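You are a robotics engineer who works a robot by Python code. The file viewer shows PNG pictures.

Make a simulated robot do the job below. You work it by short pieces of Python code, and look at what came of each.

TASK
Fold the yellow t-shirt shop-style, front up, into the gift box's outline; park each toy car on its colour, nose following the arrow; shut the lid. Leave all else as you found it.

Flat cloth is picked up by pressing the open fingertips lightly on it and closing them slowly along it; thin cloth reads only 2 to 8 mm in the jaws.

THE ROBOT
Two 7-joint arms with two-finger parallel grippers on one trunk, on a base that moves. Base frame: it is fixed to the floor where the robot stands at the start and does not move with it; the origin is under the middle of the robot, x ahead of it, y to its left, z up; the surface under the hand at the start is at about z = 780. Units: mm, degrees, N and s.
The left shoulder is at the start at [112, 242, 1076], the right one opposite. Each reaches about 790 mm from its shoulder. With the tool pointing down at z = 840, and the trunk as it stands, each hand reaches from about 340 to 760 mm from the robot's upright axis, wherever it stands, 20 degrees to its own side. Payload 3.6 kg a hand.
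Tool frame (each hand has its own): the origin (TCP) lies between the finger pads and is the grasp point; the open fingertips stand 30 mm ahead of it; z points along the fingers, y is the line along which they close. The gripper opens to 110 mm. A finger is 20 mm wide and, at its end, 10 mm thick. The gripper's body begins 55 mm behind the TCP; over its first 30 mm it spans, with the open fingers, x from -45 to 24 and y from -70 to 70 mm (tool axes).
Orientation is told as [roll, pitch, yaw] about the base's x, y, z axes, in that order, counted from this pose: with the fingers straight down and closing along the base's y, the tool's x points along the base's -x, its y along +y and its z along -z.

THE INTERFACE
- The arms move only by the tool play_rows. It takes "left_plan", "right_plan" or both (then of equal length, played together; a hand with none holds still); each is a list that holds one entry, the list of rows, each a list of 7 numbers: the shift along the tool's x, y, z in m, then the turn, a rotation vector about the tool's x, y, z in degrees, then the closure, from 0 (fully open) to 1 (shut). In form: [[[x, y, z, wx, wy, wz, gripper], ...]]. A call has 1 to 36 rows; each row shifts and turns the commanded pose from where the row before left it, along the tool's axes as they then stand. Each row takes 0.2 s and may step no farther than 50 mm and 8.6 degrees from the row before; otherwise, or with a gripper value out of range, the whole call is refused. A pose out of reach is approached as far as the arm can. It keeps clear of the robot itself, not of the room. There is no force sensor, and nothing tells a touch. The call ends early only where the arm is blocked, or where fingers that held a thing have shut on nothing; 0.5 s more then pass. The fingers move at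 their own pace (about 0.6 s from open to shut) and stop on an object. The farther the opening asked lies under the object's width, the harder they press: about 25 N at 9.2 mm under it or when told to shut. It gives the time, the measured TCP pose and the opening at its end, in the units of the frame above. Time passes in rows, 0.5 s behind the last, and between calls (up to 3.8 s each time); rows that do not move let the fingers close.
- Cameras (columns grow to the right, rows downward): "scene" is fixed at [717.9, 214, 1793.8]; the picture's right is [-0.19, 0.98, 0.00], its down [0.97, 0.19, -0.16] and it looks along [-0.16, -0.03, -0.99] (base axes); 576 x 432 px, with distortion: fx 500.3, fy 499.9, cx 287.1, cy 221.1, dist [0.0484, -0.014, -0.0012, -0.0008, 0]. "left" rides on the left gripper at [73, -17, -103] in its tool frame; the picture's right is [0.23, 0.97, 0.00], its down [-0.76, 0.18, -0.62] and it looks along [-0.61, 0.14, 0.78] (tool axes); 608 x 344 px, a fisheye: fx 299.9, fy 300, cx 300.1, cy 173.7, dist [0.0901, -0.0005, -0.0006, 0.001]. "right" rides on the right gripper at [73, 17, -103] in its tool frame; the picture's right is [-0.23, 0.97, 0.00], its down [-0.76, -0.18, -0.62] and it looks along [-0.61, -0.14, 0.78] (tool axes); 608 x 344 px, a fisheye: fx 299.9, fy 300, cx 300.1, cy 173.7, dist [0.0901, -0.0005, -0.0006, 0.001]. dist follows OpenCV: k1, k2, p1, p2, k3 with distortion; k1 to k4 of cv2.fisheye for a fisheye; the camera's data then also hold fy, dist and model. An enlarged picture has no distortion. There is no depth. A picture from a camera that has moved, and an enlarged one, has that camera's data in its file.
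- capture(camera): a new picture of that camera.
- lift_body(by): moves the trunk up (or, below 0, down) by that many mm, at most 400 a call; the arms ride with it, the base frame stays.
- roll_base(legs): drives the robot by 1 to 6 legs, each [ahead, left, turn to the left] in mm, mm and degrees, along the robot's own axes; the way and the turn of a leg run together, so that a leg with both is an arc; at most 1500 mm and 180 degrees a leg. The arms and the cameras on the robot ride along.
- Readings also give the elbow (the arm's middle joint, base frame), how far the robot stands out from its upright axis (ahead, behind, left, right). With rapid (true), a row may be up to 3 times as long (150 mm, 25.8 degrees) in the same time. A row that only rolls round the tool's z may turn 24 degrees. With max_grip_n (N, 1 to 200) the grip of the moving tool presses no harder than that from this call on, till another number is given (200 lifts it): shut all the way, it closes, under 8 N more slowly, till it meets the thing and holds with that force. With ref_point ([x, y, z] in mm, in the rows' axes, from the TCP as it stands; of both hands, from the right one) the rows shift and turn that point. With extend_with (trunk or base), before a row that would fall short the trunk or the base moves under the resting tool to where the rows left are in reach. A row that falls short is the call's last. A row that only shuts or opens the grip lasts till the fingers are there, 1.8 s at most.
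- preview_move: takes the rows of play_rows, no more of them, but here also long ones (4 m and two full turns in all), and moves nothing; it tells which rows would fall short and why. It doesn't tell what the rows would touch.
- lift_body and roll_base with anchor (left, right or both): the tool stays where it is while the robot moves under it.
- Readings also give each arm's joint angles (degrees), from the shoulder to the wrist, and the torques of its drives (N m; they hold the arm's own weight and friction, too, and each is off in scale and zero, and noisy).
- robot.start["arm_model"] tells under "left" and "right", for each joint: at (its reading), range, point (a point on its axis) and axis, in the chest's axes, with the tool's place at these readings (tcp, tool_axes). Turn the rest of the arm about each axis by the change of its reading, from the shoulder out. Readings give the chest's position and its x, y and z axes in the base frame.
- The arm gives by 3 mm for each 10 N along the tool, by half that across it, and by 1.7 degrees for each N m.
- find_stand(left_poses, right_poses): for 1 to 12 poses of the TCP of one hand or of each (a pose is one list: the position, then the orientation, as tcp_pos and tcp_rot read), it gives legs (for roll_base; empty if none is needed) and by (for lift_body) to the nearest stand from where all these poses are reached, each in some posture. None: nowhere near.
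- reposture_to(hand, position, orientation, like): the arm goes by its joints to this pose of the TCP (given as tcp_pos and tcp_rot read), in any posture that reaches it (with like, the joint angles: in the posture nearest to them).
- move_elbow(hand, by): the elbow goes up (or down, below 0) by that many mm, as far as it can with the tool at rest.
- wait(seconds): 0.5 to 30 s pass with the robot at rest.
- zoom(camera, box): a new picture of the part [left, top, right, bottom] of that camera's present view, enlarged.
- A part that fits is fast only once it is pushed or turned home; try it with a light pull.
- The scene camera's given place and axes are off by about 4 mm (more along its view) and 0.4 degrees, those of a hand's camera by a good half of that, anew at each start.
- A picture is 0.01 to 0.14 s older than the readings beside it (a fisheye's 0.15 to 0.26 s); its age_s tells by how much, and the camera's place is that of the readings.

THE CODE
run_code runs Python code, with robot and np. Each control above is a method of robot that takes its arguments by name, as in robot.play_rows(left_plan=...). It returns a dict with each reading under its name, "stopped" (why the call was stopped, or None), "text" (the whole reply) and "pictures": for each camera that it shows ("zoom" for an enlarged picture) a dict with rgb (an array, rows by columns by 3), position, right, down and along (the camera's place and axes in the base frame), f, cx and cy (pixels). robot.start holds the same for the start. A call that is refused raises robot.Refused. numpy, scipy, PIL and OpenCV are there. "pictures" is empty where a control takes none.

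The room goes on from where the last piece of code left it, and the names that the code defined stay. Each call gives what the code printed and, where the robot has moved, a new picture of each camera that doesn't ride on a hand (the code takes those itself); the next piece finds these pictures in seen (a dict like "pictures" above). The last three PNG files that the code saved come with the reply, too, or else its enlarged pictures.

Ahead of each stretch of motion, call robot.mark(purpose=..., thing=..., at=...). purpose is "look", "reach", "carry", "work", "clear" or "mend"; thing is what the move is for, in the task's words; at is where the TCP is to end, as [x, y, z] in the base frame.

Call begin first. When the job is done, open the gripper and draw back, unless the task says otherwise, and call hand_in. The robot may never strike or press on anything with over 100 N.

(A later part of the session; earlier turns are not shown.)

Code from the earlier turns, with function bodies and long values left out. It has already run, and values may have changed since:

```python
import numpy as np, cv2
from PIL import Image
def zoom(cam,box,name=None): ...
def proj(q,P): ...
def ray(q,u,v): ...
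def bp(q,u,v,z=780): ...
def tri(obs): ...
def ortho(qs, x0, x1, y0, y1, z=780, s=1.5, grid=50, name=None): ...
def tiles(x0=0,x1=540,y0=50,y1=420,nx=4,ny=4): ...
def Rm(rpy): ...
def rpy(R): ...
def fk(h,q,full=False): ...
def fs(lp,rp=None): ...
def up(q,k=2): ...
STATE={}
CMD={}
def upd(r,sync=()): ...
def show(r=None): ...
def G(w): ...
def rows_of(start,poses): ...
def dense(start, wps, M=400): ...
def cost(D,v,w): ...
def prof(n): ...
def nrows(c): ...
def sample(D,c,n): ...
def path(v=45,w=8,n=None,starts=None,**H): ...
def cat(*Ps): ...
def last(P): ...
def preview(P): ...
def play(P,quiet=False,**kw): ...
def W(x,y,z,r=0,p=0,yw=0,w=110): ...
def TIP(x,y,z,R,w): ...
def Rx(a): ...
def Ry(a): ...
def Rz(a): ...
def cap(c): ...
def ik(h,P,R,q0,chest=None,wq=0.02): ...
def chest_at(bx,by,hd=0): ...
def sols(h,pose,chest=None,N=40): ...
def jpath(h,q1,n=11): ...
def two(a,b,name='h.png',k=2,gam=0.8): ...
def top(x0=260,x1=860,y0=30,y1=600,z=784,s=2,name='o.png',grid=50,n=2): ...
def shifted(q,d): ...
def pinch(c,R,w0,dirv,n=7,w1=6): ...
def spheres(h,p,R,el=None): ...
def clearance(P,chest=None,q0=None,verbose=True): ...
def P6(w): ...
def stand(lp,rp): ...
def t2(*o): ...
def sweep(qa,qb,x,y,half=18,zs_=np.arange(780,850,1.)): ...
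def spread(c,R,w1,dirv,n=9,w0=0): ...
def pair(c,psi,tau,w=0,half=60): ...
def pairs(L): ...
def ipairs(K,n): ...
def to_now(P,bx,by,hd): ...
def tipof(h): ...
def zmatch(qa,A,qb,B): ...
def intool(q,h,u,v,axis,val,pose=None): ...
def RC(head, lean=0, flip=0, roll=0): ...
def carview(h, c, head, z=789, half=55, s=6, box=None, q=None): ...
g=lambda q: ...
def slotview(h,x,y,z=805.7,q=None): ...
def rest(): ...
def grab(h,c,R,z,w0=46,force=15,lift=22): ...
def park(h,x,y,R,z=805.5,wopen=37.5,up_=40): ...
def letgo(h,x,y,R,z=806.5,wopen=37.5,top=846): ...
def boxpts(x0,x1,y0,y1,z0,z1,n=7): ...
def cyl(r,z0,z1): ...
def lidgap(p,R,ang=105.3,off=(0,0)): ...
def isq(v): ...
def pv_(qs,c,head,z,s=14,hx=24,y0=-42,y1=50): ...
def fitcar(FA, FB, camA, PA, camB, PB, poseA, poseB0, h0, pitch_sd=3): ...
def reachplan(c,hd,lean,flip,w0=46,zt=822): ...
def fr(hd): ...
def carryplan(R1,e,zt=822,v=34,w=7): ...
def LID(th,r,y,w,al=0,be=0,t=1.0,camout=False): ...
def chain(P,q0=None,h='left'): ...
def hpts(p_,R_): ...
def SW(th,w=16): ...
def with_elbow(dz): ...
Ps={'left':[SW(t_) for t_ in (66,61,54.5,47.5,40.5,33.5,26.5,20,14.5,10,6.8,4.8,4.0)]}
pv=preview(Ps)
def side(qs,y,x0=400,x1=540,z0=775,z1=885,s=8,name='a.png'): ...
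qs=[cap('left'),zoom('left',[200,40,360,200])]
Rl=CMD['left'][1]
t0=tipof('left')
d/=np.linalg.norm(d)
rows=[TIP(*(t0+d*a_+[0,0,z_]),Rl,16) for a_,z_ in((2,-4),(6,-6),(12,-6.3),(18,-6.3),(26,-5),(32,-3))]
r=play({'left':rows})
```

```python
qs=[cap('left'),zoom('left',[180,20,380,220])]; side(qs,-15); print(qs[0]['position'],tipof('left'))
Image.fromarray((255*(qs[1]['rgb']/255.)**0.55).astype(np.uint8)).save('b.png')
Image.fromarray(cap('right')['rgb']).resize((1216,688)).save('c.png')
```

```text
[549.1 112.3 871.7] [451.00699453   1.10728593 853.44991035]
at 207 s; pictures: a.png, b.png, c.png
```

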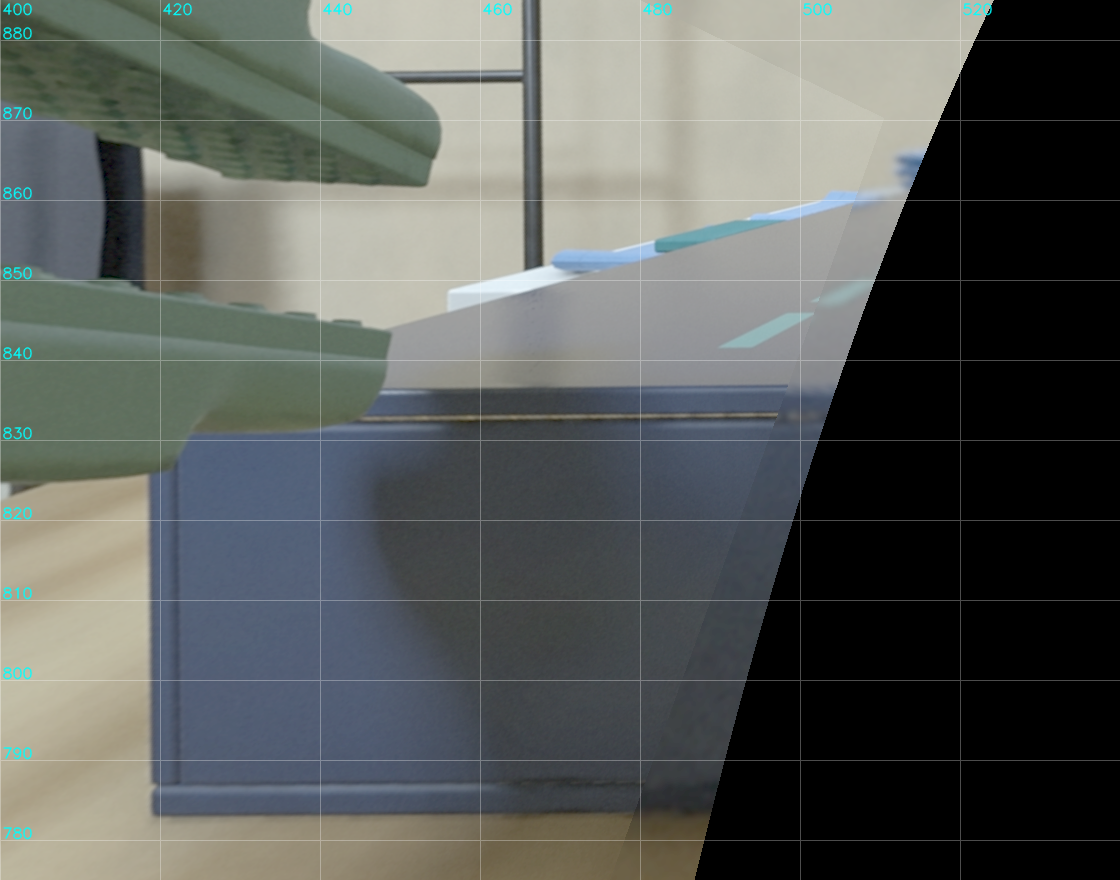

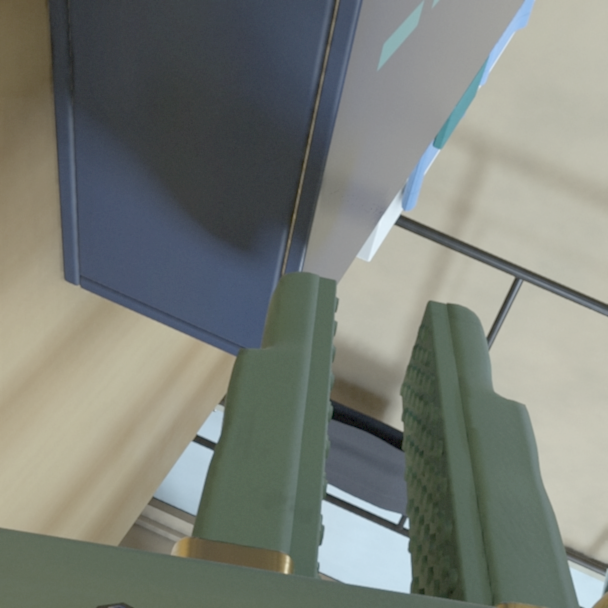

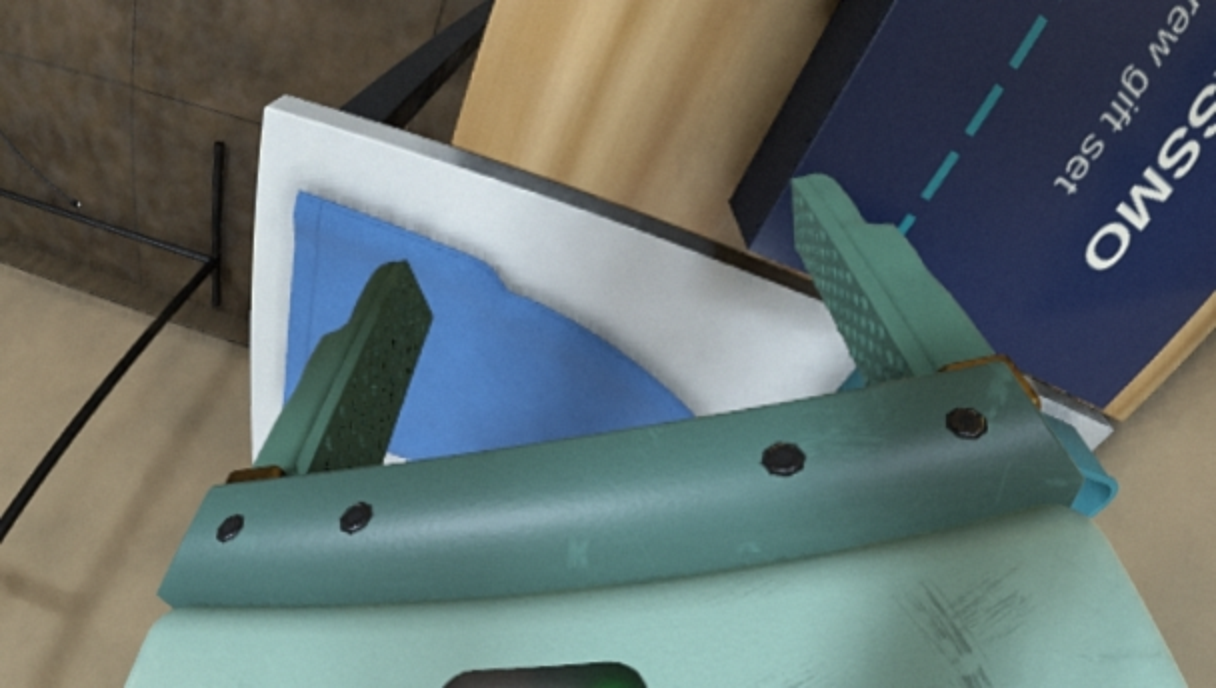

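```python
t0=tipof('left'); Rl=CMD['left'][1]
P=path(v=36,left=[TIP(t0[0]+3,t0[1]+20,t0[2]+22,Rl,30),TIP(t0[0]+8,t0[1]+75,t0[2]+105,Rl@Rx(12),110)])
pv=preview(P)
if 'every row' in pv['text']:
    robot.mark(purpose='clear',thing='gift box lid',at=list(np.round(P['left'][-1][0])))
    r=play(P,max_grip_n=200)
sn=cap('scene'); s0=robot.start['pictures']['scene']
Image.fromarray(np.hstack([s0['rgb'],sn['rgb']])).resize((1728,648)).save('a.png')
Image.fromarray(cap('left')['rgb']).resize((1216,688)).save('b.png')
```

```text
6 rows: every row is in reach
left [463.6, 101.2, 973.4] [60.8, -4.0, 168.4] w 110.0 err [-1.7 -0.4  0.5] 
   q [64.3, 75.3, -49.0, 140.4, 133.9, -53.7, -111.5] tq [9.86, 7.16, 3.75, 1.14, 0.41, 0.94, 0.02] el [403.9, 531.9, 1028.0]
right [327.2, -342.6, 979.3] [0.1, 0.0, -55.1] w 98.8 err [-0.7 -0.7  0.3] 
   q [143.7, 83.2, -108.6, 138.9, -114.9, 123.9, -126.2] tq [6.5, -5.58, 4.88, -1.7, 0.1, 0.06, -0.03] el [97.9, -510.1, 1112.0]
base [74.9, 61.0, -14.6] chest [164.3, 38.8, 1083.4] t 208.8
at 209 s; pictures: scene, a.png, b.png
```

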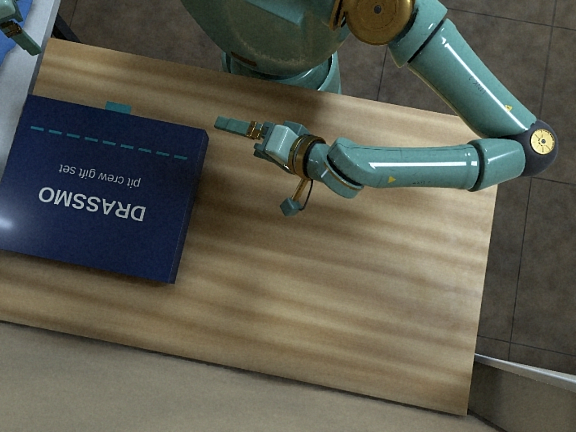

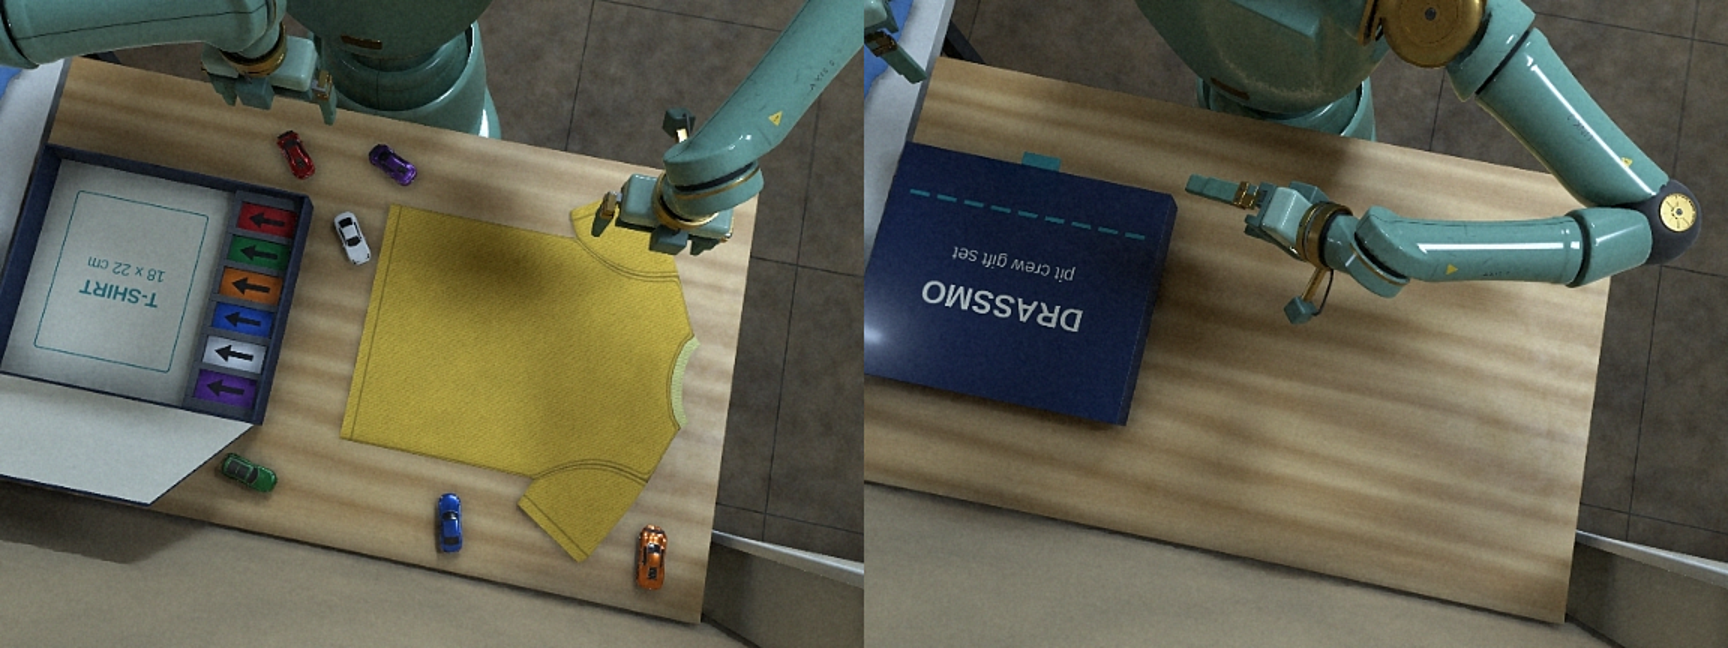

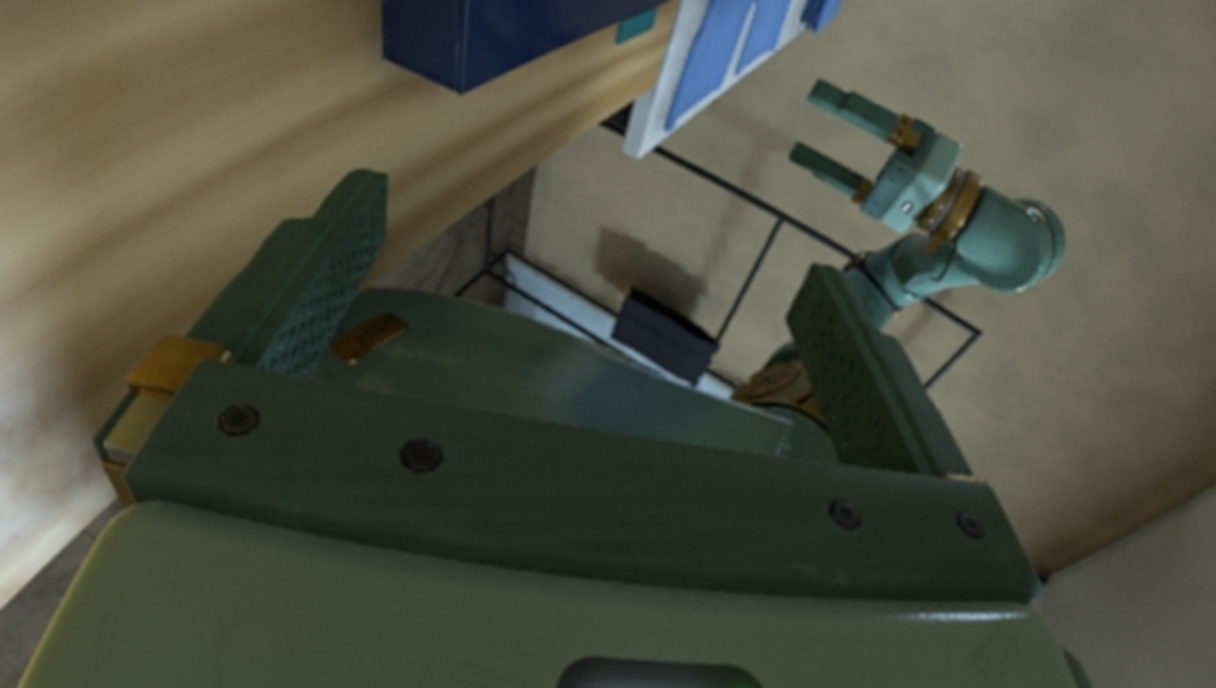

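Request:
hand_in()

```text
Handed in.
```

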